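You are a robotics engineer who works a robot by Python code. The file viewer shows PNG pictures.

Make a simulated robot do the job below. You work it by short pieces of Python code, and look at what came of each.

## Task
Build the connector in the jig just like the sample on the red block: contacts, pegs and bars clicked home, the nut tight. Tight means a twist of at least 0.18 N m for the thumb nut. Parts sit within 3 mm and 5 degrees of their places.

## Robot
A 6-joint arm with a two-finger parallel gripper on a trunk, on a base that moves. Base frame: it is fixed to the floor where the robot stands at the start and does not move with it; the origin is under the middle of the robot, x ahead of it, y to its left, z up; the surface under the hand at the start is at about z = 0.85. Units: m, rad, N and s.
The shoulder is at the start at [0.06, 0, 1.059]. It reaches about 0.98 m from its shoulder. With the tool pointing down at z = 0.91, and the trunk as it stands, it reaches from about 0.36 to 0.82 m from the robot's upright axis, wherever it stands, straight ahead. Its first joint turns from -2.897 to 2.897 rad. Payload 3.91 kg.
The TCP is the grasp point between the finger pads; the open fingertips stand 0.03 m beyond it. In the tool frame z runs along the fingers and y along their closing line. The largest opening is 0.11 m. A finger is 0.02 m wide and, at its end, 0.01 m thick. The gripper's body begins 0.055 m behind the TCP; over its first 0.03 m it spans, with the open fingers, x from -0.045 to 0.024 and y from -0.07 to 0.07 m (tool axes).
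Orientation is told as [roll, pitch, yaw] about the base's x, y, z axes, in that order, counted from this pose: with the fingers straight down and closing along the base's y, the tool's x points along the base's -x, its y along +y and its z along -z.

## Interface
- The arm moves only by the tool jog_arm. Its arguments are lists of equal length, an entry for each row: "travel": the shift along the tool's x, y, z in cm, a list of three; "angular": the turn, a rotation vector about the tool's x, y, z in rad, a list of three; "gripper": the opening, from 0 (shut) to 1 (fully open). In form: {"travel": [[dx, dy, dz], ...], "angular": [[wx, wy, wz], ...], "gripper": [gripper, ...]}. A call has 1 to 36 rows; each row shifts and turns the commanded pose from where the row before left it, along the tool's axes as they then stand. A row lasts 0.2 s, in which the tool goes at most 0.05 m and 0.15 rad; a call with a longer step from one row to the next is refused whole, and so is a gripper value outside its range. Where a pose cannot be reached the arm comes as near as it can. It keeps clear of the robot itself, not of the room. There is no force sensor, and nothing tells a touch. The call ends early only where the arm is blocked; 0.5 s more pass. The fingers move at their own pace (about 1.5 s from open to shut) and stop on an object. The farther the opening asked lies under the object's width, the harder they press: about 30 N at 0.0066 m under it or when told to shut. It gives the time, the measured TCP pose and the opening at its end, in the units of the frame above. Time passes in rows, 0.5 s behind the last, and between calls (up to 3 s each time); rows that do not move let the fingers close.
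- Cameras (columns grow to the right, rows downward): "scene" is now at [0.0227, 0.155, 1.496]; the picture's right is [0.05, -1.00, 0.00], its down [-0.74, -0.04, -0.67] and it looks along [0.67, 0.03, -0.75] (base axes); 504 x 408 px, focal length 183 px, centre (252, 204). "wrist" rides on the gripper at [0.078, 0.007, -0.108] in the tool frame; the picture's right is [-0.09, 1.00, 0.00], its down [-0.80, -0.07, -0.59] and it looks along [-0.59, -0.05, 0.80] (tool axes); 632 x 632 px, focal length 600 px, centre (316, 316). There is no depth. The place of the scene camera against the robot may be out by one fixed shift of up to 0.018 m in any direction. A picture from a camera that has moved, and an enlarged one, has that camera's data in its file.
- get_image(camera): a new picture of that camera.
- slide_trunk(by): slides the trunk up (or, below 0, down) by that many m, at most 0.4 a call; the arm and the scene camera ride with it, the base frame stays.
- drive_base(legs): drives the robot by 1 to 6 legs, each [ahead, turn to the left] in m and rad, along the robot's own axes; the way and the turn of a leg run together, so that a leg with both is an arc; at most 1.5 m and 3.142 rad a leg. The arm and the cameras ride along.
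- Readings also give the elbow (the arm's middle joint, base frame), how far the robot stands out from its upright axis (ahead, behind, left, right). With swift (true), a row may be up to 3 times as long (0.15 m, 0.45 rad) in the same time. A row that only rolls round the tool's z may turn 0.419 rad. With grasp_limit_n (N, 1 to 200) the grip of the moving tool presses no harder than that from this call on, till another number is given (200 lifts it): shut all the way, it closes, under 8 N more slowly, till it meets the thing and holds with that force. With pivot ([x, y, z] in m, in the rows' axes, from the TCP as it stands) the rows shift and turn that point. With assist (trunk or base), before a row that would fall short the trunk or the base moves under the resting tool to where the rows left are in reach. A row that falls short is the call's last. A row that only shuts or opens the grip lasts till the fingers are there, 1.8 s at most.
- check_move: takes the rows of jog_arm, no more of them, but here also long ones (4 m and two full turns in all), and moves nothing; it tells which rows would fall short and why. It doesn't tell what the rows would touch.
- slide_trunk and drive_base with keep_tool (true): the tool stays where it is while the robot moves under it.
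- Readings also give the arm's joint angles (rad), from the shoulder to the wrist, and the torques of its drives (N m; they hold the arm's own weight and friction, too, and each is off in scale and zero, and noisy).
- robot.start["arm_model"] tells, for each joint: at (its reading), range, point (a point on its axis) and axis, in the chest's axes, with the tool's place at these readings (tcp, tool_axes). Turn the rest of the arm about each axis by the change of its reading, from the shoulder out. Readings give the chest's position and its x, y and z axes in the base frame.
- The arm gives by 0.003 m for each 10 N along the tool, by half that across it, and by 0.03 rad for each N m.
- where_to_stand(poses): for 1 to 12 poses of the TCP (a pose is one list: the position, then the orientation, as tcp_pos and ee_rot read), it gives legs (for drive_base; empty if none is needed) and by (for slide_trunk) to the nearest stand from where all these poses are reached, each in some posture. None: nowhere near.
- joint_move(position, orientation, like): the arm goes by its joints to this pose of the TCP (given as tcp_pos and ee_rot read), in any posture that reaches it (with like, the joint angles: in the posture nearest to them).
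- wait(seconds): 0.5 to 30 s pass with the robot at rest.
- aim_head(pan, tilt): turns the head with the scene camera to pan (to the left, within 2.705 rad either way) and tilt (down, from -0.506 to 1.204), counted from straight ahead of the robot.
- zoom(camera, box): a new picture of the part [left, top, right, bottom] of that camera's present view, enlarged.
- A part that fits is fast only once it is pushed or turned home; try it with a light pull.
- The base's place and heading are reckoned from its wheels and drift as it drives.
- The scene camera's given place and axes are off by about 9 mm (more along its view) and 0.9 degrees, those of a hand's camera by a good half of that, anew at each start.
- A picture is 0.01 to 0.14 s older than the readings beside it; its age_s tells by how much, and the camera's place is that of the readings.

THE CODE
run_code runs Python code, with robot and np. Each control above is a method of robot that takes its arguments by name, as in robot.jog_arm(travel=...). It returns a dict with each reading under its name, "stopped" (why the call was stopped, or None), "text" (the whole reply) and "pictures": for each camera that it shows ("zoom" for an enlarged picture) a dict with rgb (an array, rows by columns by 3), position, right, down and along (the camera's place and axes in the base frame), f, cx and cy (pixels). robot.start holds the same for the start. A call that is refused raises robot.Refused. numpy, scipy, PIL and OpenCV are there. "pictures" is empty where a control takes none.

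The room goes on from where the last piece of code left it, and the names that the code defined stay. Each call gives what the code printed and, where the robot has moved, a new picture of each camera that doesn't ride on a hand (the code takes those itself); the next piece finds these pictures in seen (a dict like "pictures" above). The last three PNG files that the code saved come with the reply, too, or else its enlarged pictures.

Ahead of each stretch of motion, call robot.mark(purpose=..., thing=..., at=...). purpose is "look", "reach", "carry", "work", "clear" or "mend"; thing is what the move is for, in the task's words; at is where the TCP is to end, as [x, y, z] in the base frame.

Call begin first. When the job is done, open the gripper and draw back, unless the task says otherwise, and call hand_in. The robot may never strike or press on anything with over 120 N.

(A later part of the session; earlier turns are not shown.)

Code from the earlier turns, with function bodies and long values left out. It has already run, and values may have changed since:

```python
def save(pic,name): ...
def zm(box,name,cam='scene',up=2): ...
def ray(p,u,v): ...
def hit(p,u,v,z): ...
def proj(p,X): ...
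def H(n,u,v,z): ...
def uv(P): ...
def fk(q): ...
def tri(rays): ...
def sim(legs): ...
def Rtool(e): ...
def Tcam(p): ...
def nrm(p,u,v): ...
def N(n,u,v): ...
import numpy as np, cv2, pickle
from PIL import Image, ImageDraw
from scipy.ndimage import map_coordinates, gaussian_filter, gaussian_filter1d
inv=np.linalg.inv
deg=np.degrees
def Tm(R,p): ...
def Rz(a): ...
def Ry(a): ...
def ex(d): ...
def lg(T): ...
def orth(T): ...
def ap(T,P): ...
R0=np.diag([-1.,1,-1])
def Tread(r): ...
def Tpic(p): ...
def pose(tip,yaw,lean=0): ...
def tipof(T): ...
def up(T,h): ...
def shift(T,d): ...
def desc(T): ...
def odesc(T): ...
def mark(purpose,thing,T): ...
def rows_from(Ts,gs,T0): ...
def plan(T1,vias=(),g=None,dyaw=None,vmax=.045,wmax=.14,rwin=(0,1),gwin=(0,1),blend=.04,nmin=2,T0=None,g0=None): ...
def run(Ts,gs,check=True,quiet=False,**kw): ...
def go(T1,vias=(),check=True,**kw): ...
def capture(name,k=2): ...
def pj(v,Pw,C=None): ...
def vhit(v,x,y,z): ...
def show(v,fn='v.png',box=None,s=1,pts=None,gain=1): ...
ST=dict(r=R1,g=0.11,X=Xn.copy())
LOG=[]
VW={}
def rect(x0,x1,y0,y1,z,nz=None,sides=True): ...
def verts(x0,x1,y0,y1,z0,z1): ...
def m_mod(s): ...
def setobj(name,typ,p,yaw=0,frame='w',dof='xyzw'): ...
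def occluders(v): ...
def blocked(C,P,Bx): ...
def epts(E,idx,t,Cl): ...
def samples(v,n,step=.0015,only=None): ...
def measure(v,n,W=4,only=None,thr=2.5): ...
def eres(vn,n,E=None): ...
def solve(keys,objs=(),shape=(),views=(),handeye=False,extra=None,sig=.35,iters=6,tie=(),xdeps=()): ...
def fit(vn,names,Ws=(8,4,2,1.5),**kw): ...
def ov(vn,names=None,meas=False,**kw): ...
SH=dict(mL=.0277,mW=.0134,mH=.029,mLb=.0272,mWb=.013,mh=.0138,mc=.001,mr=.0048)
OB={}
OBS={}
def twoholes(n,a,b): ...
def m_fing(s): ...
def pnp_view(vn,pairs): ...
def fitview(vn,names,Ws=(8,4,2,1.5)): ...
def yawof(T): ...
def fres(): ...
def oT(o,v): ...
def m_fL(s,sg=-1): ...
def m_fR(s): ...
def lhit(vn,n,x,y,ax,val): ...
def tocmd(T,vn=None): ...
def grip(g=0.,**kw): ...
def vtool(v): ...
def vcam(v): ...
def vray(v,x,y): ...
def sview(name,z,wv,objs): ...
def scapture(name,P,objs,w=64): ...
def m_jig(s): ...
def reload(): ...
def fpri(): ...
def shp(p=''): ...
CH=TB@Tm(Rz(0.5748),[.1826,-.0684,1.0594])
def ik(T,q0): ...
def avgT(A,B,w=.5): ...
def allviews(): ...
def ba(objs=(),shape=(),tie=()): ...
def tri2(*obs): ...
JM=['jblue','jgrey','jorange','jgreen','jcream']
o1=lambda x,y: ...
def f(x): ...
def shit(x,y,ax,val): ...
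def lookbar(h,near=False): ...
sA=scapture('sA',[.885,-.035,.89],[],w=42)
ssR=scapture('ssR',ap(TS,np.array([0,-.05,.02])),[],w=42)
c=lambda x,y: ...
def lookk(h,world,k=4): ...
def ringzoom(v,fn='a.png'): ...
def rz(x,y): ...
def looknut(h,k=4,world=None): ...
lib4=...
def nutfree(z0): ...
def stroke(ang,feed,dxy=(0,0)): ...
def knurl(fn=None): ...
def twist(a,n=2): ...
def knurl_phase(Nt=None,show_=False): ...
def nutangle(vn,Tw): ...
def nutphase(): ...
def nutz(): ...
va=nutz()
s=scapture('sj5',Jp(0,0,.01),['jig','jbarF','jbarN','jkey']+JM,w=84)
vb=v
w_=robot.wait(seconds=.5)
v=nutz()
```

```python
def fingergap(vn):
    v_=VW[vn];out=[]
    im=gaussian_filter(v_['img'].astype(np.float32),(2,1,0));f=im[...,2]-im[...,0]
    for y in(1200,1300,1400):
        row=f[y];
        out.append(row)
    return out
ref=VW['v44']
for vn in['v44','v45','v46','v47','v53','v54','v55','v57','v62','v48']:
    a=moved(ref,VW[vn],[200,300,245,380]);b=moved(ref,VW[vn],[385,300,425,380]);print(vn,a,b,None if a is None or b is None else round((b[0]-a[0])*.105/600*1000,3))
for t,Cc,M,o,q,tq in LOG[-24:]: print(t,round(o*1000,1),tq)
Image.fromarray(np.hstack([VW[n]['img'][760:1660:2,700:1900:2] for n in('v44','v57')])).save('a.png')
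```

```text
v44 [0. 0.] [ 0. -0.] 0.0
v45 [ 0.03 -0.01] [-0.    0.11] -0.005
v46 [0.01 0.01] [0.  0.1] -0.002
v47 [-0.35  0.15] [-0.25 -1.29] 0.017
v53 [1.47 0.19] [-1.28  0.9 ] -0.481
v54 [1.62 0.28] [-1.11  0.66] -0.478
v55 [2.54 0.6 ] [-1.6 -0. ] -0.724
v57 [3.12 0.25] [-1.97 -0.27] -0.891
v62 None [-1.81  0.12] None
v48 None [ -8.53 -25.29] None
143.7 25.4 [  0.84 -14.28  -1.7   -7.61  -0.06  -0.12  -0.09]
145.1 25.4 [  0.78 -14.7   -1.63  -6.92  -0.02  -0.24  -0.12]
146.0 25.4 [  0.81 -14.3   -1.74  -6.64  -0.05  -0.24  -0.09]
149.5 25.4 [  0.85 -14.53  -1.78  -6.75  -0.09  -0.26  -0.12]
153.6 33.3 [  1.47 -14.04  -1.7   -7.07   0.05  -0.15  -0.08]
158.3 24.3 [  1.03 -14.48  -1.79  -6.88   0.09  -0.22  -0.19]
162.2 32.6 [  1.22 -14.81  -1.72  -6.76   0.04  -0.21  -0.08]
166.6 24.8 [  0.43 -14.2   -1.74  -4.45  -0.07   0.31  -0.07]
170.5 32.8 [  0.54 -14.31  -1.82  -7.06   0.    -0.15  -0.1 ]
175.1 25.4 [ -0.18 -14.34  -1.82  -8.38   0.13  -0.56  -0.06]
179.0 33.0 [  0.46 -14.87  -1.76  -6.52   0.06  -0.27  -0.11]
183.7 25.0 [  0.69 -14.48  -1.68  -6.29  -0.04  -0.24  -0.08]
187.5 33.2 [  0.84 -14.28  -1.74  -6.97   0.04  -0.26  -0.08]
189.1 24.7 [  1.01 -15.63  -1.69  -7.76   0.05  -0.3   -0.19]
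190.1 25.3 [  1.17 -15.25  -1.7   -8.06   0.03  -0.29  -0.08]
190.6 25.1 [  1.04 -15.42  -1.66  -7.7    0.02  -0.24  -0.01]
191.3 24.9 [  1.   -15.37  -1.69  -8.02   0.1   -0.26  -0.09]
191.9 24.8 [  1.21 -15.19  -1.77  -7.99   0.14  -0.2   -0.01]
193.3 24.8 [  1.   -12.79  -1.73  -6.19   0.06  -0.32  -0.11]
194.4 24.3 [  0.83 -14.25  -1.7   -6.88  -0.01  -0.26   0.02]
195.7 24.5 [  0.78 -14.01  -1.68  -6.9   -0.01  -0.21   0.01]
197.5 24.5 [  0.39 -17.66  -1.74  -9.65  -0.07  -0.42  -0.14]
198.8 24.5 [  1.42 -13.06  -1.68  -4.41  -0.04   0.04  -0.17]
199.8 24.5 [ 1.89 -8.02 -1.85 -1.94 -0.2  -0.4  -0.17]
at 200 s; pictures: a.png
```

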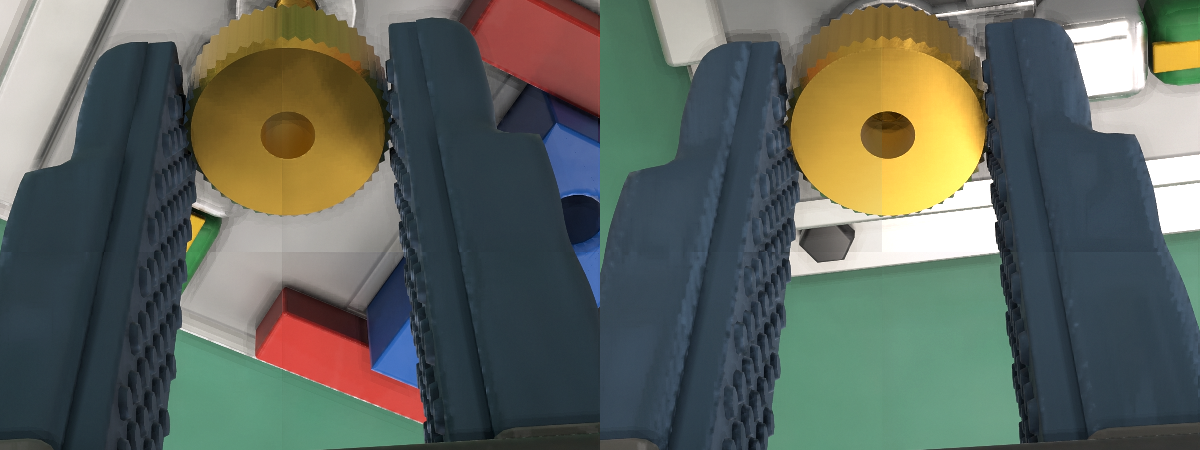

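```python
mark('work','thumb nut',up(ST['cmd'],.0068))
A=up(ST['cmd'],.0068);Ts=[up(ST['cmd'],.0034),A]+[A@Tm(Rz(.41*(i+1)),[0,0,0]) for i in range(3)]
r=run(Ts,[0.]*len(Ts));v=nutphase()
show(v,box=[800,400,1800,1500],s=.6)
```

```text
t201.8 rows 5 tip [466.2 161.6 889.4] rpy [ 0.    0.   15.76] | read-cmd mm [1.  0.4 1.9] mrad [-2. -5.  6.] open 24.8 tq [0.99, -14.92, -1.71, -6.37, 0.21, -0.26, 0.16]
v63 -163.85 [-0.12 -0.1  21.1 ] (np.float64(0.0232), 6498)
at 202 s; pictures: scene, v.png
```

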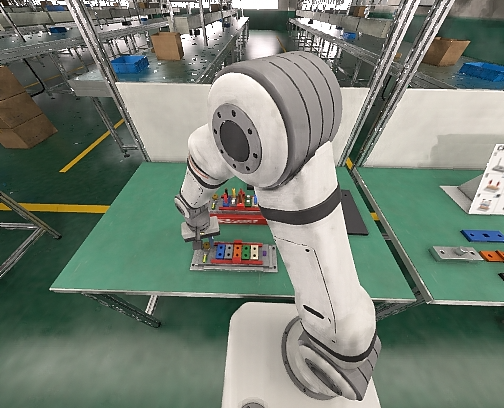

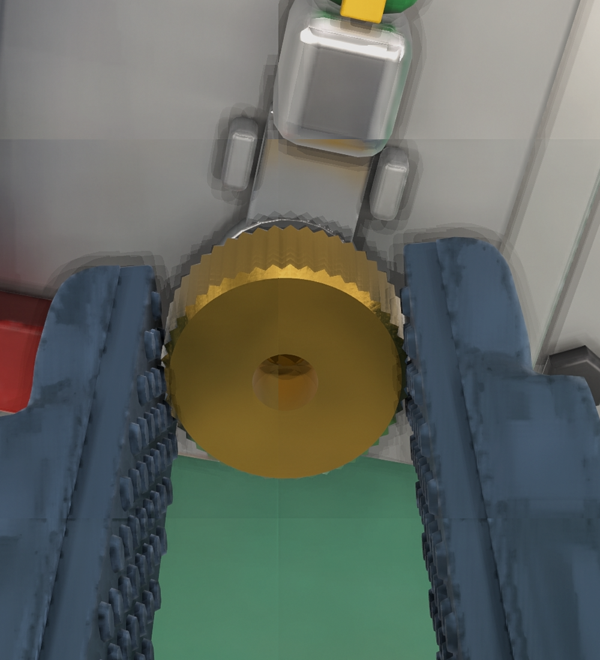

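```python
show(sA,s=2.4,fn='a.png');show(ssR,s=2,fn='b.png')
```

```text
at 202 s; pictures: a.png, b.png
```

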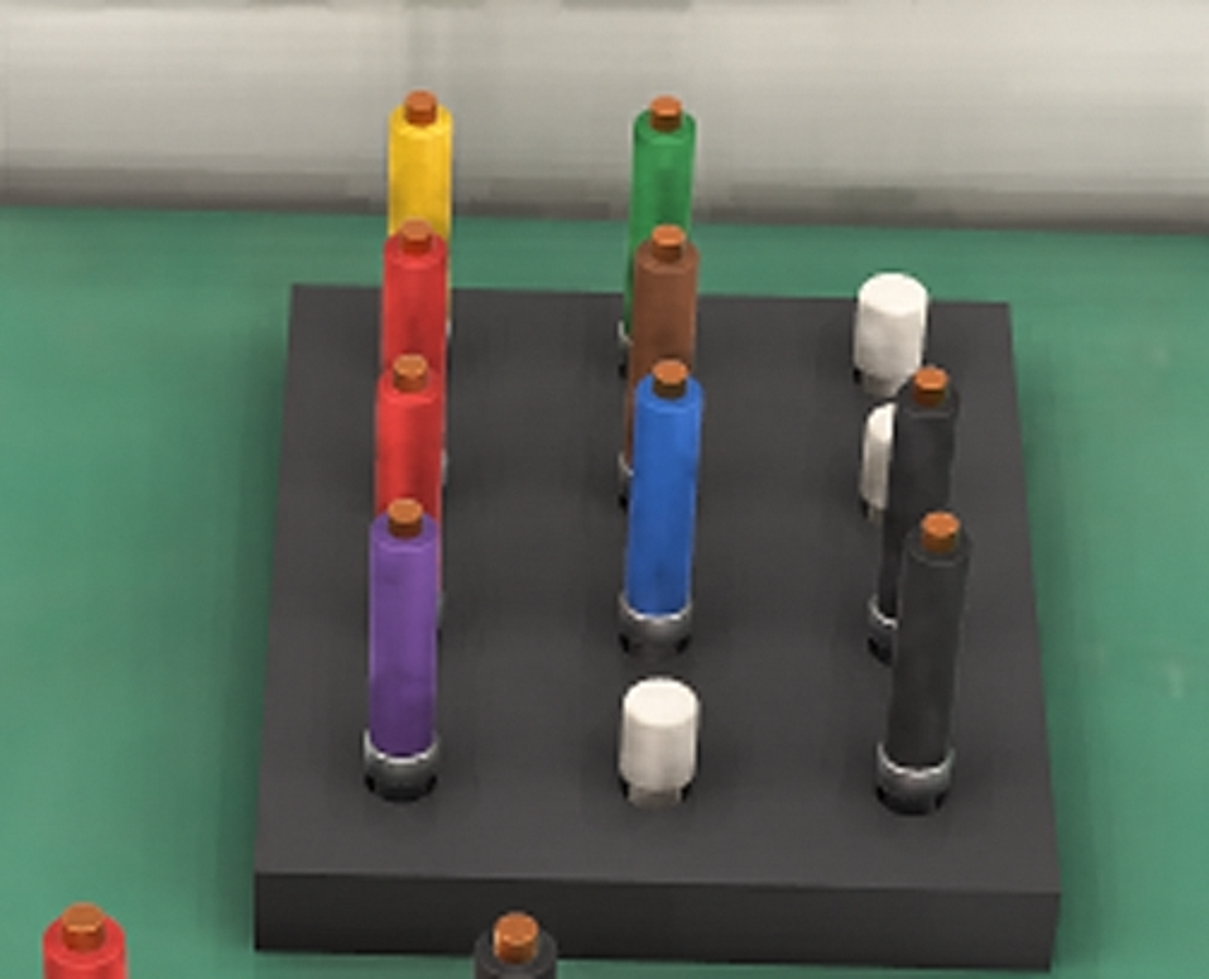

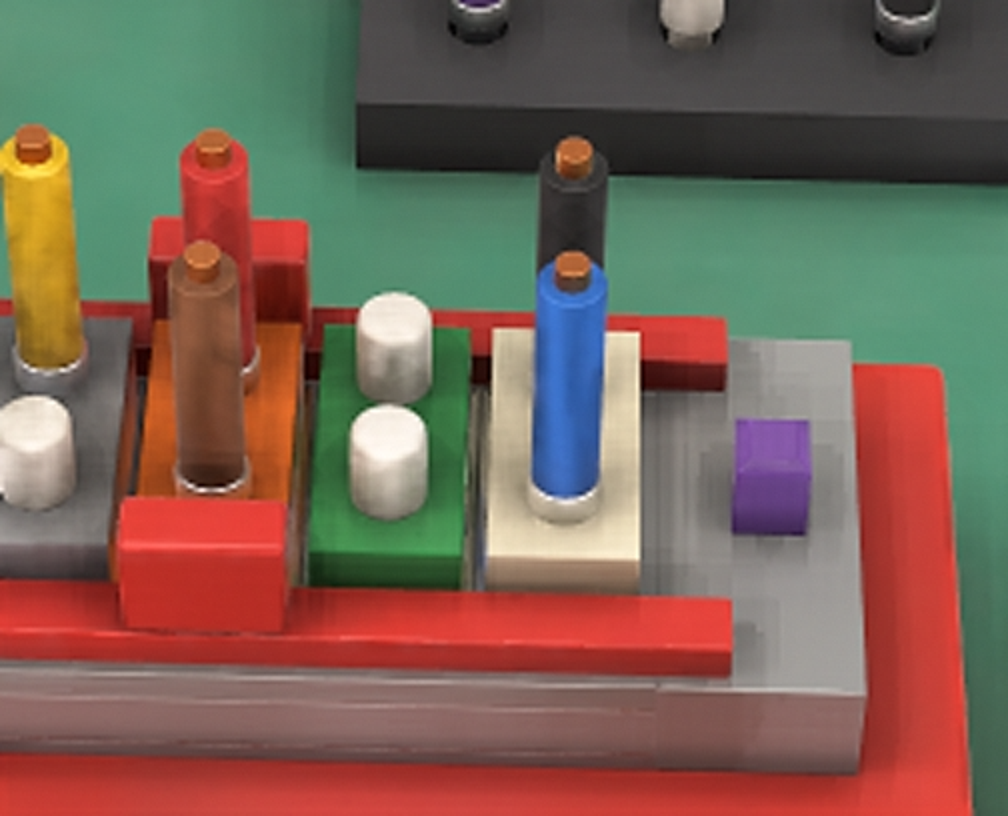

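```python
def vplane(vn,x,y,P,n):
    o,d=vray(VW[vn],x,y);return o+d*((np.asarray(P)-o)@n)/(d@n)
P=vhit(VW['v2'],157,47,.864);print('trayB corner',P,vplane('v2',189,28,P,np.array([1,0,0])))
ZT=.850
a=lambda x,y:(x/2.4,y/2.4)
B0=vhit(sA,*a(255,948),ZT);B1=vhit(sA,*a(1052,968),ZT);print(B0,B1,vplane('sA',*a(255,872),B0,np.array([1,0,0])),vplane('sA',*a(1059,892),B1,np.array([1,0,0])))
zA=vplane('sA',*a(255,872),B0,np.array([1,0,0]))[2]
print([vhit(sA,*a(*p),zA) for p in[(292,284),(1008,302),(1059,892),(255,872)]])
hp=vhit(sA,*a(401,778),zA);print('purple hole',hp,'top',vplane('sA',*a(405,511),hp,np.array([1,0,0])),'collar top',vplane('sA',*a(401,742),hp,np.array([1,0,0])))
hq=vhit(sA,*a(657,786),zA);print('peg hole',hq,'top',vplane('sA',*a(660,700),hq,np.array([1,0,0])))
zc=vplane('sA',*a(405,511),hp,np.array([1,0,0]))[2];zp=vplane('sA',*a(660,700),hq,np.array([1,0,0]))[2]
PA={n:vhit(sA,*a(*p),zc) for n,p in dict(yellow=(421,101),red1=(415,232),red2=(409,366),purple=(405,511),green=(666,108),brown=(668,237),blue=(670,372),black1=(931,379),black2=(941,524)).items()}
PA.update({n:vhit(sA,*a(*p),zp) for n,p in dict(peg1=(660,700),peg3=(892,292),peg2=(900,425)).items()})
SHO=ap(CH,np.array([.06,0,0]));print('shoulder',SHO)
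for n,p in PA.items(): print(n,p,round(np.linalg.norm((p-SHO)[:2]),4),round(deg(np.arctan2(*(p-SHO)[1::-1])),1))
print('wall',vhit(sA,*a(600,222),ZT))
Image.new('RGB',(8,8)).save('n.png')
```

```text
trayB corner [ 0.5492 -0.4724  0.864 ] [ 0.5492 -0.4723  0.8494]
[0.8105 0.0299 0.85  ] [ 0.8088 -0.1101  0.85  ] [0.8105 0.0297 0.868 ] [ 0.8088 -0.1095  0.868 ]
[array([0.9804, 0.0279, 0.868 ]), array([ 0.9784, -0.1117,  0.868 ]), array([ 0.8088, -0.1095,  0.868 ]), array([0.8105, 0.0297, 0.868 ])]
purple hole [0.8357 0.0047 0.868 ] top [0.8357 0.0047 0.9274] collar top [0.8357 0.0048 0.8763]
peg hole [ 0.8347 -0.0404  0.868 ] top [ 0.8347 -0.04    0.8878]
shoulder [ 0.1723 -0.1608  1.0594]
yellow [0.9553 0.0033 0.9274] 0.8001 11.8
red1 [0.9148 0.0039 0.9274] 0.7606 12.5
red2 [0.8756 0.0045 0.9274] 0.7225 13.2
purple [0.8357 0.0047 0.9274] 0.6837 14.0
green [ 0.9544 -0.0417  0.9274] 0.7911 8.7
brown [ 0.9146 -0.0412  0.9274] 0.7519 9.2
blue [ 0.8752 -0.0407  0.9274] 0.7131 9.7
black1 [ 0.8744 -0.0859  0.9274] 0.7061 6.1
black2 [ 0.8346 -0.0854  0.9274] 0.6666 6.5
peg1 [ 0.8347 -0.04    0.8878] 0.6733 10.3
peg3 [ 0.9538 -0.0863  0.8878] 0.7851 5.4
peg2 [ 0.9132 -0.0857  0.8878] 0.7447 5.8
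wall [ 1.0279 -0.0335  0.85  ]
at 202 s; pictures: n.png
```

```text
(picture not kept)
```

```python
lib4+=r'''
def m_peg(s):
    E=[('s',(0,0,-.0015),(0,0,-s.pH+.001),s.pr,g) for g in(1,-1)]+[('c',(0,0,-.0006),s.pr-.0003,'far'),('c',(0,0,-s.pH),s.pr-.0002,'near')]
    E+=[('s',(0,0,-s.pH-.006),(0,0,-s.pL+.002),s.pp,g) for g in(1,-1)]+[('c',(0,0,-s.pL+.001),s.pp,'near')]
    r=s.pr*.72;return E,[((-r,-r,-s.pH),(r,r,0))]
def m_con(s):
    E=[('s',(0,0,-s.ct-.001),(0,0,-s.cc+.002),s.cr,g) for g in(1,-1)]+[('c',(0,0,-.0003),s.ck,'far'),('c',(0,0,-s.ct-.0003),s.cr-.0001,'far'),('c',(0,0,-s.cC),s.cR,'near')]
    E+=[('s',(0,0,-s.cC-.006),(0,0,-s.cL+.002),s.cp,g) for g in(1,-1)]+[('c',(0,0,-s.cL+.001),s.cp,'near')]
    r=s.cr*.72;return E,[((-r,-r,-s.cC),(r,r,-s.ct))]
MODELS.update(peg=m_peg,con=m_con);SDEP.update(peg='p',con='c')
def obstacles(skip=()):
    Cy=[(n,OB[n]['T'][:3,3],.0065) for n in ST['posts'] if n not in skip]
    Cy+=[('sample contact',ap(TS,np.array([x,y,.073])),.0065) for x,y in[(.0135,.06),(-.0135,.06),(.0135,.03),(.0135,0),(-.0135,0),(.0135,-.06),(-.0135,-.06)]]
    Cy+=[('nut',Jp(.02,.1123,.023),.013)]
    Bx=[('sample',TS,(-.043,-.115,-.07),(.043,.136,.035)),('sample block',TS,(-.062,-.14,-.07),(.062,.16,-.015)),('trayA',np.eye(4),(.809,-.112,.85),(.981,.03,.868)),('wall',np.eye(4),(1.02,-1,.8),(1.1,1,1.5)),
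        ('modules',OB['jig']['T'],(-.027,-.074,-.02),(.027,.074,.016)),('handleF',OB['jig']['T'],(.028,-.014,0),(.04,.014,.03)),('handleN',OB['jig']['T'],(-.04,-.014,0),(-.028,.014,.03))]
    return Cy,Bx
def clearance(Ts,gs,skip=(),part=None,T0=None):
    Cy,Bx=obstacles(skip);best={};A=ST['cmd'] if T0 is None else T0;ga=ST['g']
    for B,gb in zip(Ts,gs):
        for f in np.linspace(0,1,7)[1:]:
            T=avgT(A,B,f);g=max(ga+(gb-ga)*f,.011)/2
            L=[(x,sg*(g+y),z) for sg in(1,-1) for x in(-.0105,-.005,0,.005,.0105) for y,z in[(0,.03),(.005,.03),(.009,.03),(.011,.024),(.011,.012)]+[(yy,zz) for zz in np.arange(.006,-.056,-.012) for yy in(0,.019)]]
            L+=[(x,y,-.055) for x in(-.045,-.01,.024) for y in np.linspace(-.07,.07,9)]+[(x,y,-.085) for x in(.06,.1) for y in(-.02,.03)]
            for tag,P in(('hand',ap(T,np.array(L))),)+((('part',ap(T@part[0],np.array([(x,y,z) for z in np.linspace(-part[1],-.02,5) for x,y in[(.005,0),(-.005,0),(0,.005),(0,-.005)]]))),) if part else ()):
                for n,c,r in Cy:
                    d=np.hypot(np.maximum(np.linalg.norm(P[:,:2]-c[:2],axis=1)-r,0),np.maximum(P[:,2]-c[2],0)).min();best[tag+'/'+n]=min(best.get(tag+'/'+n,9),d)
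                for n,Tb,lo,hi in Bx:
                    if tag=='part' and n=='trayA': continue
                    Q=ap(inv(Tb),P);d=np.linalg.norm(np.maximum(np.maximum(np.array(lo)-Q,Q-np.array(hi)),0),axis=1).min();best[tag+'/'+n]=min(best.get(tag+'/'+n,9),d)
        A=B;ga=gb
    o=sorted(best.items(),key=lambda x:x[1])[:4];print('clear mm',[(k,round(float(d)*1000,1)) for k,d in o]);return o[0][1]
def tailed(T1,vias,tail=(.004,2),**kw):
    Ts,gs=plan(up(T1,tail[0]),vias,**kw)
    for i in range(tail[1]): Ts.append(up(T1,tail[0]*(1-(i+1)/tail[1])**1.5));gs.append(gs[-1])
    return Ts,gs
'''
open('lib4.py','w').write(lib4);reload()
SH.update(pr=.0065,pH=.018,pp=.0043,pL=.038,cr=.0055,ct=.004,cc=.051,cC=.057,cR=.0063,ck=.0027,cp=.0043,cL=.077)
for n,p in PA.items(): setobj(n,'peg' if n.startswith('peg') else 'con',p,dof='xyz')
ST['posts']=list(PA);TA=list(PA)
setobj('jnut','nut',Jp(.02,.1123,.023))
G=pose(OB['peg1']['T'][:3,3]-[0,0,.0135],-.7);p=tipof(ST['cmd'])
Ts,gs=tailed(G,[p+[0,0,.08],[.66,.04,1.035],tipof(G)+[0,0,.095]],g0=.034,g=.025,gwin=(.2,.7),blend=.05)
clearance(Ts,gs,skip=['peg1','nut'])
mark('reach','white peg',G)
run([ST['cmd'].copy()]+Ts,[.034]+gs)
v=capture(nv(),4);v['objs']=TA[:];ST['vA']=v['name'];ov(v['name'],s=.5)
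s=scapture('sj6',Jp(0,0,.01),['jig','jbarF','jbarN','jkey','jnut','jlug']+JM,w=84);show(s,s=2.4,fn='a.png',box=[0,90,504,320])
```

```text
clear mm [('hand/nut', 0.0), ('hand/trayA', 6.3), ('hand/purple', 6.8), ('hand/black2', 7.4)]
t205.9 rows 18 tip [834.7 -40.  874.3] rpy [ 0.   0.  -0.7] | read-cmd mm [-0.3  0.3 -0.6] mrad [ 0.  4. -2.] open 25.0 tq [0.83, -23.24, -1.66, -9.18, -0.01, -0.25, -0.12]
at 206 s; pictures: scene, v.png, a.png
```

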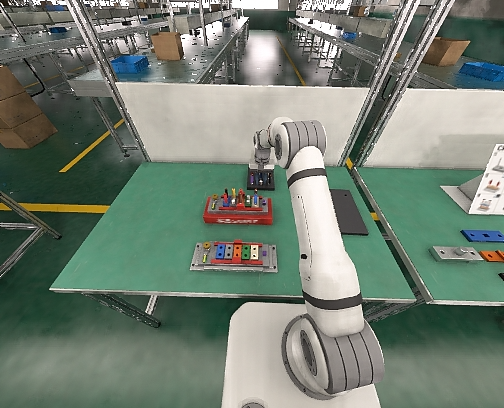

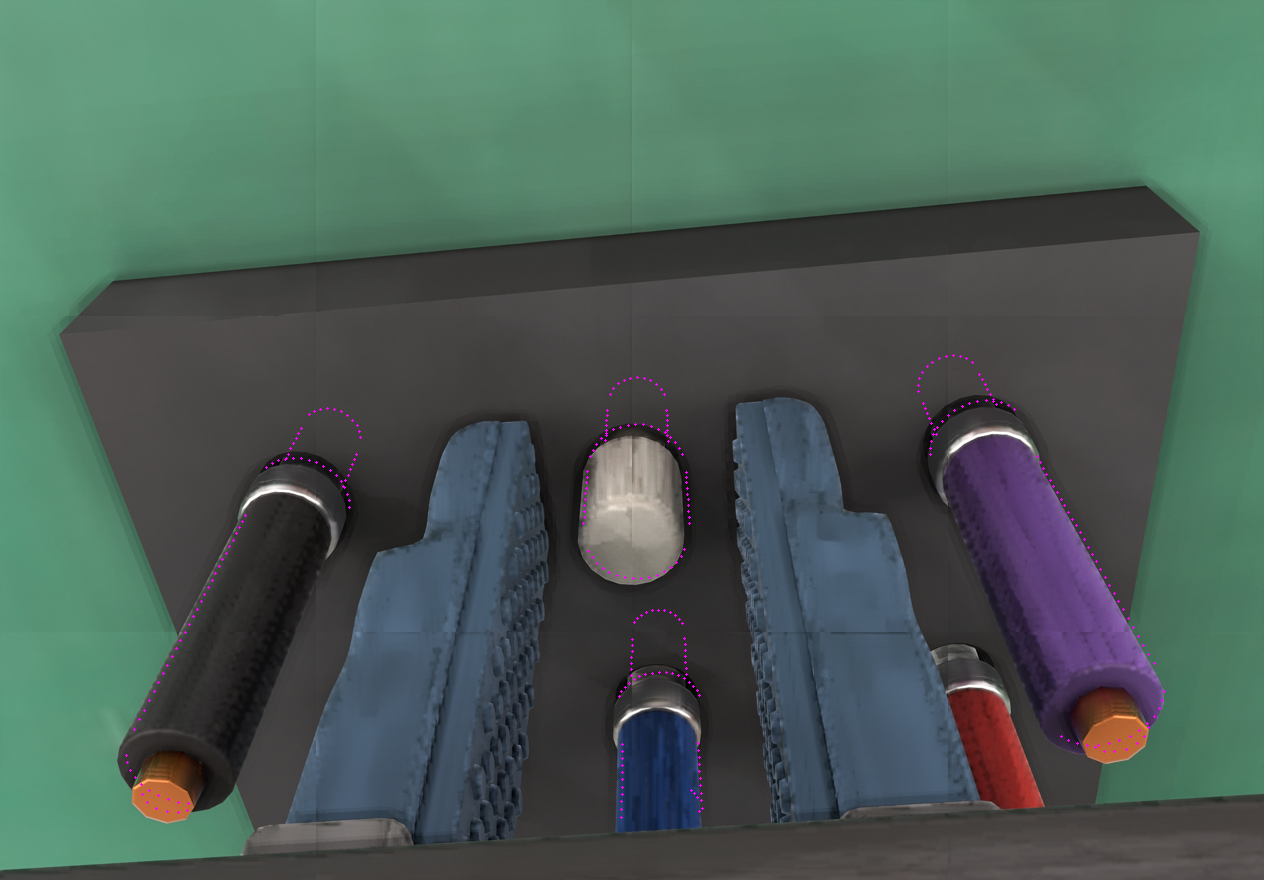

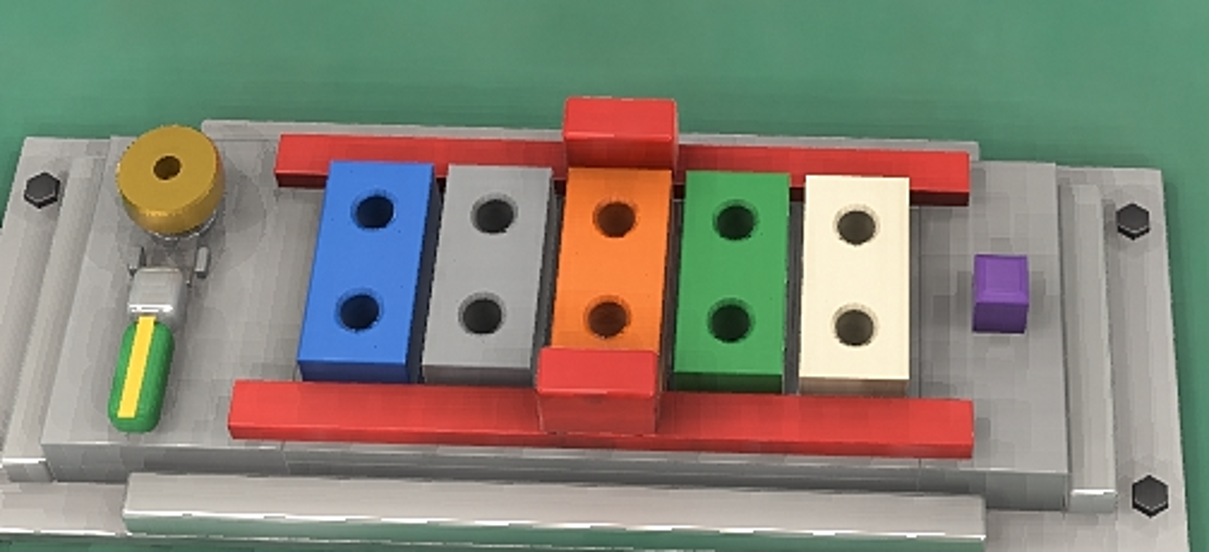

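```python
lib4+=r'''
def m_tray(s):
    return rect(-s.tL,s.tL,-s.tW,s.tW,0,1)+rect(-s.tL,s.tL,-s.tW,s.tW,-s.tH),[((-s.tL,-s.tW,-s.tH),(s.tL,s.tW,0.0003))]
MODELS['tray']=m_tray;SDEP['tray']='t'
'''
open('lib4.py','w').write(lib4);reload()
SH.update(tL=.085,tW=.07,tH=.018);setobj('trayA','tray',[.8945,-.0409,.868],-.7)
vA=ST['vA'];VW[vA]['objs']=TA+['trayA'];sA['objs']=TA+['trayA']
for n in('purple','black2'): OB[n]['dof']='xyzrp'
for W in(3,2,1.2):
    for vn in(vA,'sA'): measure(VW[vn],'trayA',W)
    o=solve([(vA,'trayA'),('sA','trayA')],objs=['trayA'],shape=['tL','tW','tH'],views=[vA,'sA'],sig=.2,iters=3)
print(o,odesc(OB['trayA']['T']),VW[vA]['d']*1000);shp('t')
print('tops',tri2((vA,163*2,800*2),('sA',*a(941,524))),tri2((vA,1116*2,737*2),('sA',*a(405,511))),tri2((vA,631*2,541*2),('sA',*a(660,700))))
dz=tri2((vA,1116*2,737*2),('sA',*a(405,511)))[0][2]/1000-zc;print(dz)
for n in TA:
    if n[:3]!='peg': x=pj(sA,OB[n]['T'][:3,3]);OB[n]['T'][:3,3]=vhit(sA,*x,zc+dz)
SH['cc']+=dz;SH['cC']+=dz;SH['cL']+=dz
AK=[(vA,n) for n in('peg1','purple','black2','blue','red2')]+[('sA',n) for n in TA]
CS=['cr','ct','cC','cR','ck'];cons=[n for n in TA if n[:3]!='peg'];pegs=[n for n in TA if n[:3]=='peg']
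for W in(4,2.5,1.5,1.2):
    for vn,n in AK: measure(VW[vn],n,W if vn==vA else min(W,2.5))
    o=solve(AK,objs=TA,shape=CS+['pr','pH'],tie=[cons,pegs],sig=.2,iters=3)
print(o);shp('c');shp('p')
for n in TA: print(n,odesc(OB[n]['T']))
ov(vA,s=.5);ov('sA',s=2,fn='a.png')
```

```text
{('v64', 'trayA'): (107, 0.02), ('sA', 'trayA'): (172, 0.26)} p [895.06 -41.2  867.64] rpy [ 0.   0.  -0.7] [ 0.1566  0.2922  0.2236 -0.0651 -0.1447  0.0328]
{'tL': 84.91, 'tW': 70.08, 'tH': 19.05}
tops (array([834.6, -85.5, 927.6]), [0.02, 0.02]) (array([835.8,   4.5, 927.5]), [0.01, 0.01]) (array([834.2, -40.3, 888.4]), [0.14, 0.14])
0.00010016896734466041
{('v64', 'peg1'): (56, 0.05), ('v64', 'purple'): (66, 0.07), ('v64', 'black2'): (63, 0.15), ('v64', 'blue'): (41, 0.05), ('sA', 'yellow'): (90, 0.32), ('sA', 'red1'): (90, 0.48), ('sA', 'red2'): (90, 0.42), ('sA', 'purple'): (101, 0.33), ('sA', 'green'): (81, 0.42), ('sA', 'brown'): (79, 0.38), ('sA', 'blue'): (101, 0.3), ('sA', 'black1'): (79, 0.43), ('sA', 'black2'): (101, 0.55), ('sA', 'peg1'): (55, 0.15), ('sA', 'peg3'): (52, 0.18), ('sA', 'peg2'): (27, 0.23)}
{'cr': 5.81, 'ct': 4.45, 'cc': 51.1, 'cC': 56.92, 'cR': 6.41, 'ck': 2.79, 'cp': 4.3, 'cL': 77.1}
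{'pr': 6.51, 'pH': 19.85, 'pp': 4.3, 'pL': 38.0}
yellow p [954.7    3.05 928.36] rpy [0. 0. 0.]
red1 p [914.71   3.66 928.36] rpy [0. 0. 0.]
red2 p [875.53   4.15 928.36] rpy [0. 0. 0.]
purple p [835.7    4.35 928.36] rpy [ 0.18 -0.1  -0.  ]
green p [954.25 -41.98 928.36] rpy [0. 0. 0.]
brown p [914.57 -41.41 928.36] rpy [0. 0. 0.]
blue p [875.2  -41.   928.36] rpy [0. 0. 0.]
black1 p [874.17 -86.15 928.36] rpy [0. 0. 0.]
black2 p [834.49 -85.37 928.36] rpy [-0.24 -0.15  0.  ]
peg1 p [835.17 -40.53 887.7 ] rpy [0. 0. 0.]
peg3 p [954.56 -86.94 887.7 ] rpy [0. 0. 0.]
peg2 p [914.64 -86.45 887.7 ] rpy [0. 0. 0.]
at 206 s; pictures: v.png, a.png
```

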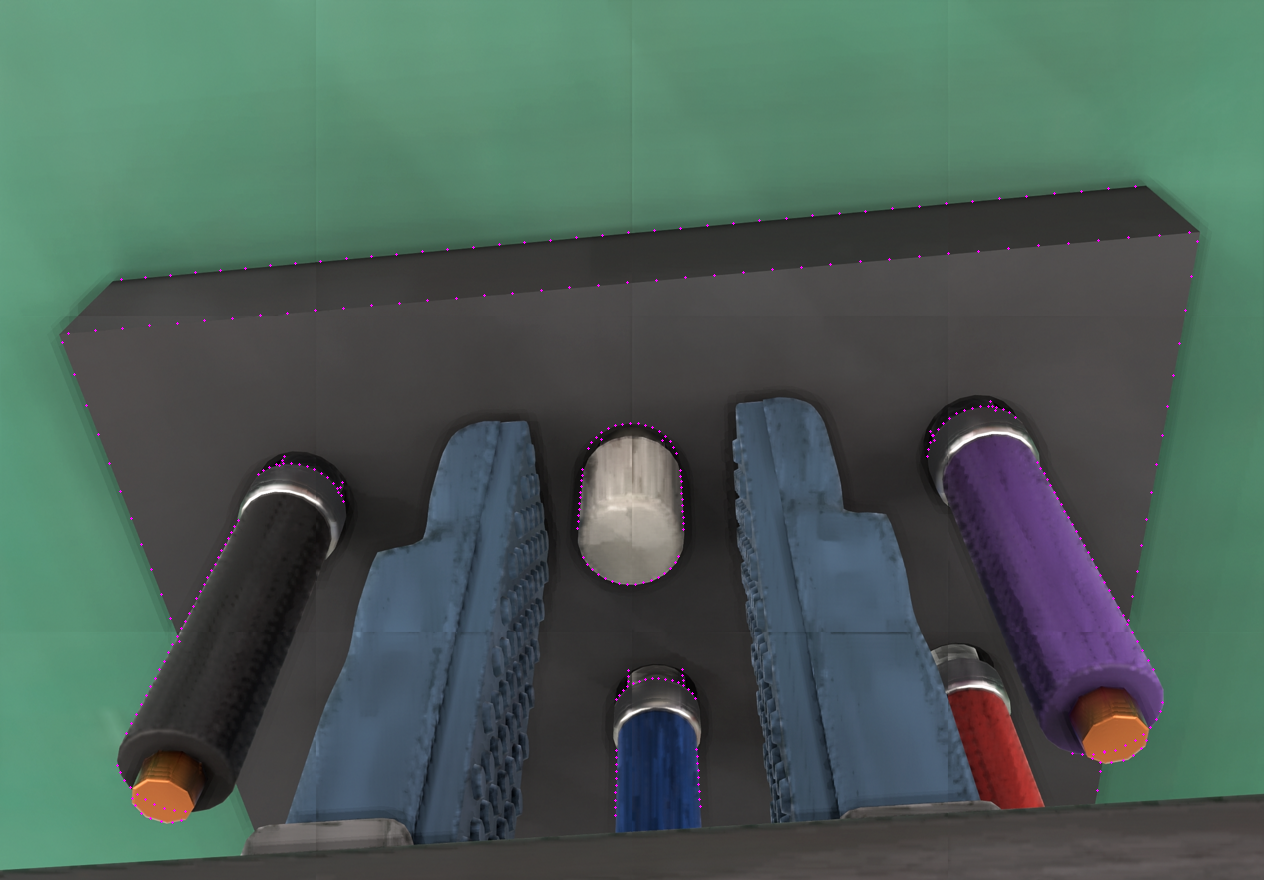

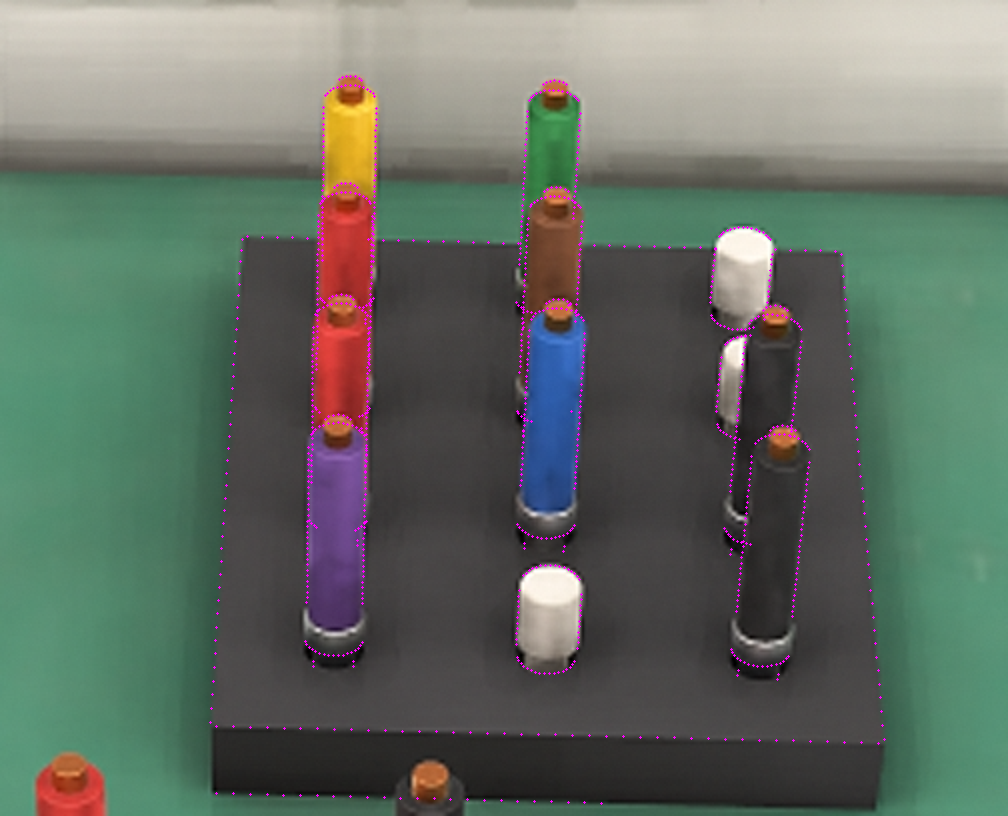

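```python
SH.update(pH=.0171)
for n in cons: OB[n]['T'][:3,:3]=np.eye(3);OB[n]['T'][2,3]=.928;OB[n]['dof']='xy'
for n in pegs: OB[n]['T'][2,3]=.888;OB[n]['dof']='xy'
print(fit(vA,['peg1'],(1.2,1.2),objs=['peg1']),odesc(OB['peg1']['T']))
lib4+=r'''
def hole(m,far): return ap(OB[m]['T'],np.array([.0135 if far else -.0135,0,0]))
def jigobjs(): return ['jig','jbarF','jbarN','jkey','jnut']+JM+[n for n in ST['posts'] if n.startswith('in_')]
def take(name,h,mod,far,lean,exitvia,what,hov=.004):
    v=VW[ST['view']];typ=OB[name]['type'];L=SH['pL'] if typ=='peg' else SH['cL']
    Th=inv(vtool(v))@OB[name]['T'];print('in tool',odesc(Th))
    r=centre_grip(Th[1,3]*.85,.0195);assert .008<r['opening']<.0145,r['opening']
    Th[1,3]=0;Th[:3,:3]=Ry(Rot.from_matrix(Th[:3,:3]@R0.T).as_rotvec()[1])@R0
    hold(h,typ,Th,dof='xyp');ST['posts'].remove(name)
    Hv=Tm(Rz(rad(-.7)),hole(mod,far)+[0,0,L+hov])@inv(Th);G=ST['cmd'];p=tipof(G);q=tipof(Hv)
    drop=L-(OB[name]['T'][2,3]-p[2]);zc=.965+drop
    Ts,gs=tailed(Hv,[p+np.array(e) for e in exitvia]+[[.66,-.078,zc+.005],[q[0],q[1],max(zc,q[2]+.04)]],blend=.04,tail=(.003,2))
    d=clearance(Ts,gs,part=(Th,L));assert d>.0025
    mark('carry',what,up(Hv,-.024));run(Ts,gs)
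    return lookp(h,mod,far)
def lookp(h,mod,far,k=4):
    h=again(h);v=capture(nv(),k);v['objs']=[h]+jigobjs();vn=v['name'];L=SH['pL'] if OB[h]['type']=='peg' else SH['cL']
    o=fitview(vn,JM,(4,2.5,1.5,1.2));o=[o[k_] for k_ in o]
    if OB[h]['dof']: o.append(fit(vn,[h],(4,2.5,1.5,1.2),objs=[h],sig=.2))
    A=vtool(v);Th=oT(OB[h],v);H0=hole(mod,far)
    print(vn,o,'true-cmd',np.round((tipof(A)-tipof(v['Tc']))*1000,2))
    print('  in hand',odesc(OB[h]['T']),'| top-hole',np.round((Th[:3,3]-H0)*1000,2),'tip-hole',np.round((ap(Th,np.array([0,0,-L]))-H0)*1000,2))
    return h,v
'''
open('lib4.py','w').write(lib4);reload()
for n in JM: measure(VW['sj6'],n,1.5)
print(solve([('sj6',n) for n in JM],views=['sj6']),VW['sj6']['d']*1000)
h,v=take('peg1','hp0','jgreen',True,0,[(0,0,.075)],'white peg',hov=.006)
ov(v['name'],s=.6,box=[500,200,2100,1600])
```

```text
{('v64', 'peg1'): (56, 0.23)} p [835.05 -40.51 888.  ] rpy [0. 0. 0.]
{('sj6', 'jblue'): (192, 0.22), ('sj6', 'jgrey'): (180, 0.22), ('sj6', 'jorange'): (152, 0.19), ('sj6', 'jgreen'): (180, 0.38), ('sj6', 'jcream'): (180, 0.17)} [ 0.203   0.0758 -0.1837 -0.1795  0.2407 -0.1376]
in tool p [-0.73 -0.92 16.1 ] rpy [180.     0.13 179.19]
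t206.7 rows 1 tip [834.7 -40.  874.3] rpy [ 0.   0.  -0.7] | read-cmd mm [0.  1.1 1.1] mrad [-2.  4. -2.] open 11.5 tq [0.69, -22.93, -1.72, -9.51, -0.01, -0.17, -0.09]
clear mm [('part/modules', 5.9), ('hand/trayA', 8.7), ('part/sample', 9.3), ('hand/purple', 13.4)]
t210.4 rows 16 tip [458.   20.2 922.9] rpy [-0.    0.13 -0.7 ] | read-cmd mm [1.3 0.6 1.2] mrad [-1. -0. -3.] open 11.5 tq [0.46, -10.35, -1.75, -6.18, -0.09, -0.13, -0.08]
v65 [(82, 0.12), (184, 0.25), (148, 0.21), (155, 0.92), (170, 0.09), {('v65', 'hp1'): (68, 0.34)}] true-cmd [-0.07  0.21  1.6 ]
  in hand p [ 0.02 -0.05 16.1 ] rpy [180.     3.42 180.  ] | top-hole [-0.83  0.18 45.6 ] tip-hole [1.37 0.11 7.66]
at 210 s; pictures: scene, v.png
```

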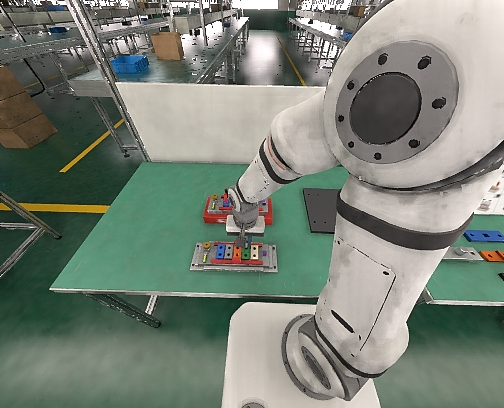

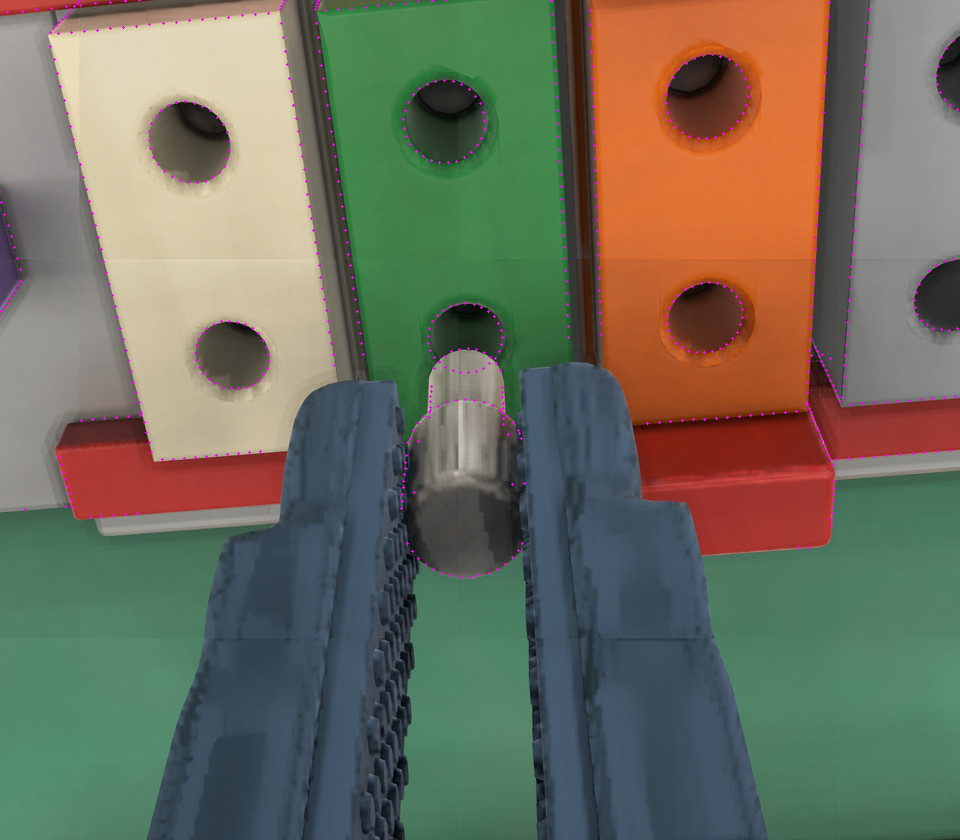

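```python
vn=v['name'];OB[h]['T']=OB['hp0']['T'].copy();OB[h]['dof']='xy';SH['pL']=.034
for W in(4,2.5,1.5,1.2):
    measure(v,h,W);o=solve([(vn,h)],objs=[h],shape=['pL','pp','pH'],sig=.2,iters=3)
print(o,odesc(OB[h]['T']));shp('p')
for W in(2,1.5,1.2):
    for n in JM+['jbarF','jbarN','jkey']: measure(v,n,W)
    for n in JM+['jbarF','jbarN','jkey','jig']: measure(VW['sj6'],n,1.2)
    o=solve([(a_,n) for a_ in(vn,'sj6') for n in JM+['jbarF','jbarN','jkey']]+[('sj6','jig')],objs=JM,views=[vn,'sj6'],sig=.15,iters=3)
print({k:o[k] for k in o if k[0]==vn},v['d']*1000)
for n in JM: print(n,odesc(inv(OB['jig']['T'])@OB[n]['T']))
Th=oT(OB[h],v);H0=hole('jgreen',True);print('top-hole',(Th[:3,3]-H0)*1000,'tip-hole',(ap(Th,np.array([0,0,-SH['pL']]))-H0)*1000)
ov(vn,s=1.5,box=[1080,650,1480,1200],fn='a.png');s=scapture('s'+vn,H0+[0,0,.01],v['objs'],w=30);ov(s['name'],[h,'jgreen'],s=1.5,fn='b.png')
```

```text
{('v65', 'hp1'): (65, 0.13)} p [-0.19 -0.01 16.1 ] rpy [180.     0.13 180.  ]
{'pr': 6.51, 'pH': 15.91, 'pp': 4.47, 'pL': 33.5}
{('v65', 'jblue'): (82, 0.05), ('v65', 'jgrey'): (186, 0.07), ('v65', 'jorange'): (147, 0.06), ('v65', 'jgreen'): (155, 0.12), ('v65', 'jcream'): (170, 0.08), ('v65', 'jbarF'): (76, 0.5), ('v65', 'jbarN'): (106, 0.45), ('v65', 'jkey'): (78, 0.13)} [ 0.9422  0.1136 -0.1574 -0.3879  0.3526 -0.285 ]
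jblue p [ 0.39 60.51 15.83] rpy [ 0.   0.  -0.1]
jgrey p [ 0.15 30.49 15.83] rpy [ 0.    0.   -0.13]
jorange p [ 0.25  0.03 15.99] rpy [ 0.    0.   -0.05]
jgreen p [  0.26 -29.87  15.9 ] rpy [0.   0.   0.03]
jcream p [ -0.07 -60.04  15.83] rpy [0. 0. 0.]
top-hole [-0.4044 -0.1475 45.2063] tip-hole [-0.3952 -0.1706 11.7107]
at 210 s; pictures: a.png, b.png
```

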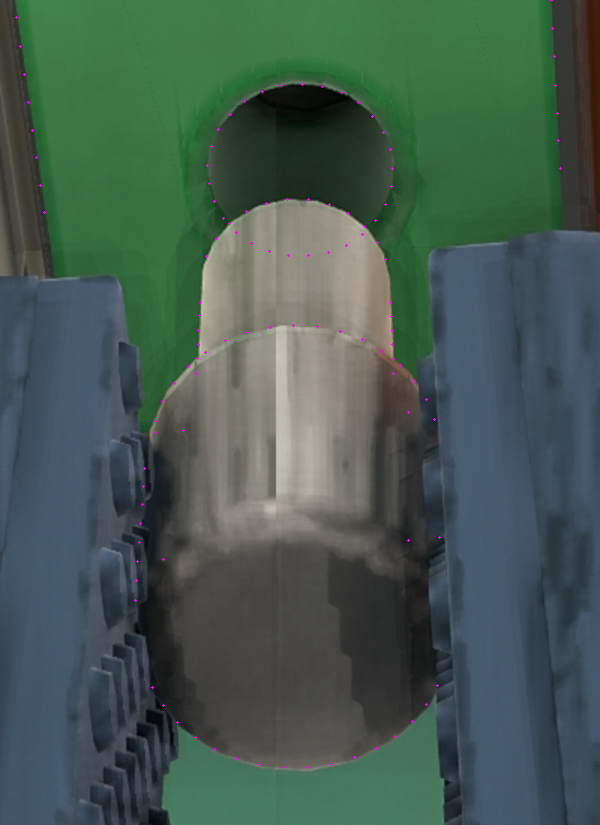

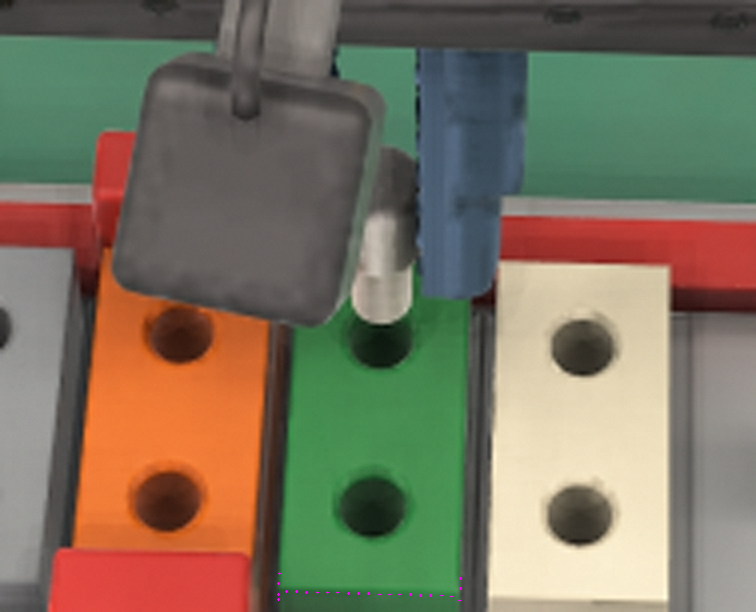

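```python
SH.update(pL=.0335,pH=.016)
lib4+=r'''
def height(h,mod,far): return (oT(OB[h],VW[ST['view']])[:3,3]-hole(mod,far))[2]
def enter(h,mod,far):
    L=SH['pL'] if OB[h]['type']=='peg' else SH['cL']
    A=aimp(h,(0,0,-L),hole(mod,far));line([(up(A,.0025),2),(up(A,-.006),3)])
    OB[h]['dof']='z';h,v=lookp(h,mod,far);z=height(h,mod,far);ST['z0']=(tipof(vtool(v))-tipof(v['Tc']))[2]
    assert z<L-.004,('not in',z);return h,v
def press(h,mod,far,what,over=.0045):
    Hh=.0168 if OB[h]['type']=='peg' else .057;z=height(h,mod,far)
    mark('work',what,up(ST['cmd'],-(z-Hh)));line([(up(ST['cmd'],-(z-Hh)-over),5)])
    return lookp(h,mod,far)
def pull(h,mod,far,amt=.002):
    v0=VW[ST['view']];dz=(tipof(vtool(v0))-tipof(v0['Tc']))[2]-.0008;z0=height(h,mod,far)
    line([(up(ST['cmd'],dz+amt),3)]);h,v=lookp(h,mod,far)
    print('  pull: rose %.2f mm; background px'%((height(h,mod,far)-z0)*1000),moved(v0,v,[130,15,500,150]));return h,v
'''
open('lib4.py','w').write(lib4);reload()
h,v=enter(h,'jgreen',True)
h,v=press(h,'jgreen',True,'white peg')
ov(v['name'],[h],s=1,box=[980,600,1580,1250],fn='a.png')
```

```text
t211.6 rows 5 tip [458.4  20.3 905.2] rpy [-0.    0.13 -0.7 ] | read-cmd mm [-0.3  1.5  2.1] mrad [-0. -0. -2.] open 11.5 tq [0.91, -9.98, -1.76, -5.35, -0.01, -0.14, -0.13]
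v66 [(51, 0.04), (187, 0.06), (127, 0.1), (136, 0.46), (154, 0.16), {('v66', 'hp2'): (54, 0.23)}] true-cmd [-0.52  0.36  1.97]
  in hand p [-0.19 -0.01 15.99] rpy [180.     0.13 180.  ] | top-hole [-0.53 -0.02 28.37] tip-hole [-0.52 -0.05 -5.13]
t212.8 rows 5 tip [458.4  20.3 889.1] rpy [-0.    0.13 -0.7 ] | read-cmd mm [-0.8  0.7  7.1] mrad [-0. -1. -2.] open 11.5 tq [1.31, -6.21, -1.8, -2.44, 0.07, -0.3, -0.15]
v67 [(24, 0.12), (174, 0.07), (120, 0.13), (117, 0.46), (137, 0.12), {('v67', 'hp3'): (44, 0.14)}] true-cmd [-0.62  0.69  6.33]
  in hand p [-0.19 -0.01 15.9 ] rpy [180.     0.13 180.  ] | top-hole [-0.65  0.29 16.76] tip-hole [ -0.58   0.3  -16.74]
at 213 s; pictures: scene, a.png
```

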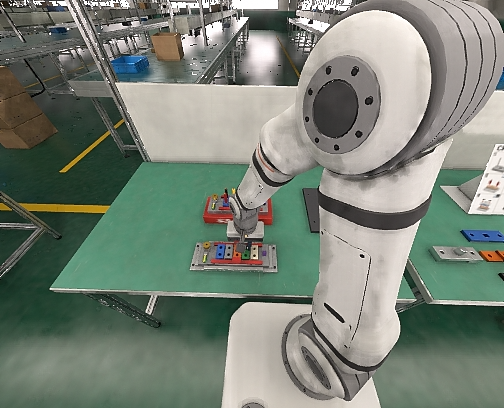

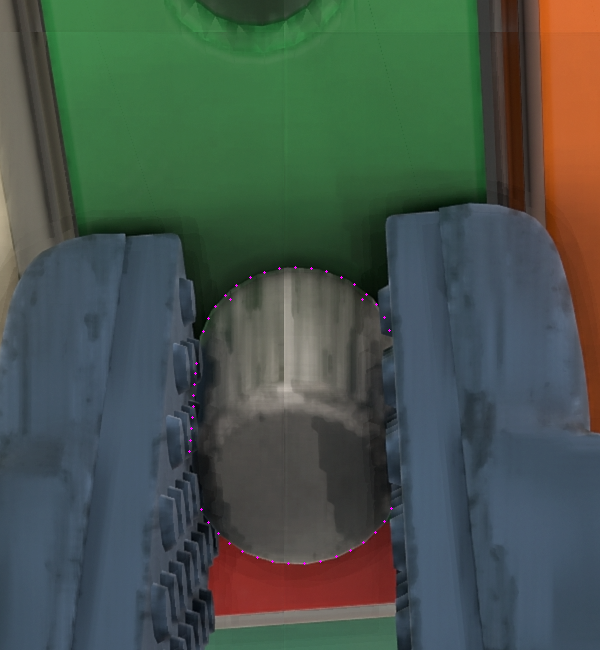

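```python
h,v=pull(h,'jgreen',True,amt=.0017)
ov(v['name'],[h],s=.7,box=[980,600,1580,1250],fn='a.png')
```

```text
t213.6 rows 3 tip [458.4  20.3 896.3] rpy [-0.    0.13 -0.7 ] | read-cmd mm [-0.2  1.1 -1.1] mrad [-0. -0. -2.] open 11.5 tq [0.86, -11.83, -1.69, -6.75, 0.0, -0.23, -0.16]
v68 [(26, 0.07), (175, 0.07), (120, 0.12), (118, 0.38), (141, 0.11), {('v68', 'hp4'): (46, 0.17)}] true-cmd [-0.66  0.66 -0.18]
  in hand p [-0.19 -0.01 15.91] rpy [180.     0.13 180.  ] | top-hole [-0.67  0.28 17.46] tip-hole [ -0.67   0.25 -16.04]
  pull: rose 0.71 mm; background px [ 0.12 -0.72]
at 214 s; pictures: scene, a.png
```

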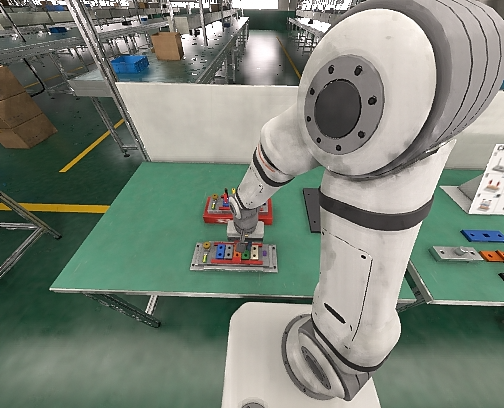

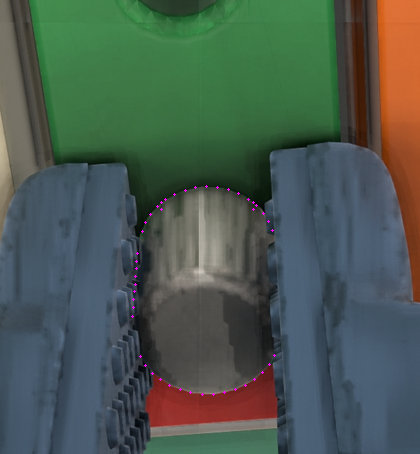

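```python
v0=VW['v67']
Image.fromarray(np.hstack([x['img'][200:1250:2,700:1900:2] for x in(v0,v)])).save('a.png')
def holepx(m,far,v_):
    x=pj(v_,hole(m,far))/v_['k'];return [int(x[0]-32),int(x[1]-30),int(x[0]+32),int(x[1]+30)]
for m in('jgreen','jorange','jcream'): print(m,moved(v0,v,holepx(m,False,v)))
print('peg',moved(v0,v,[298,212,340,296]))
```

```text
jgreen [ 0.08 -0.3 ]
jorange [-0.41 -0.81]
jcream [ 0.67 -0.93]
peg [ 0.   -0.07]
at 214 s; pictures: a.png
```

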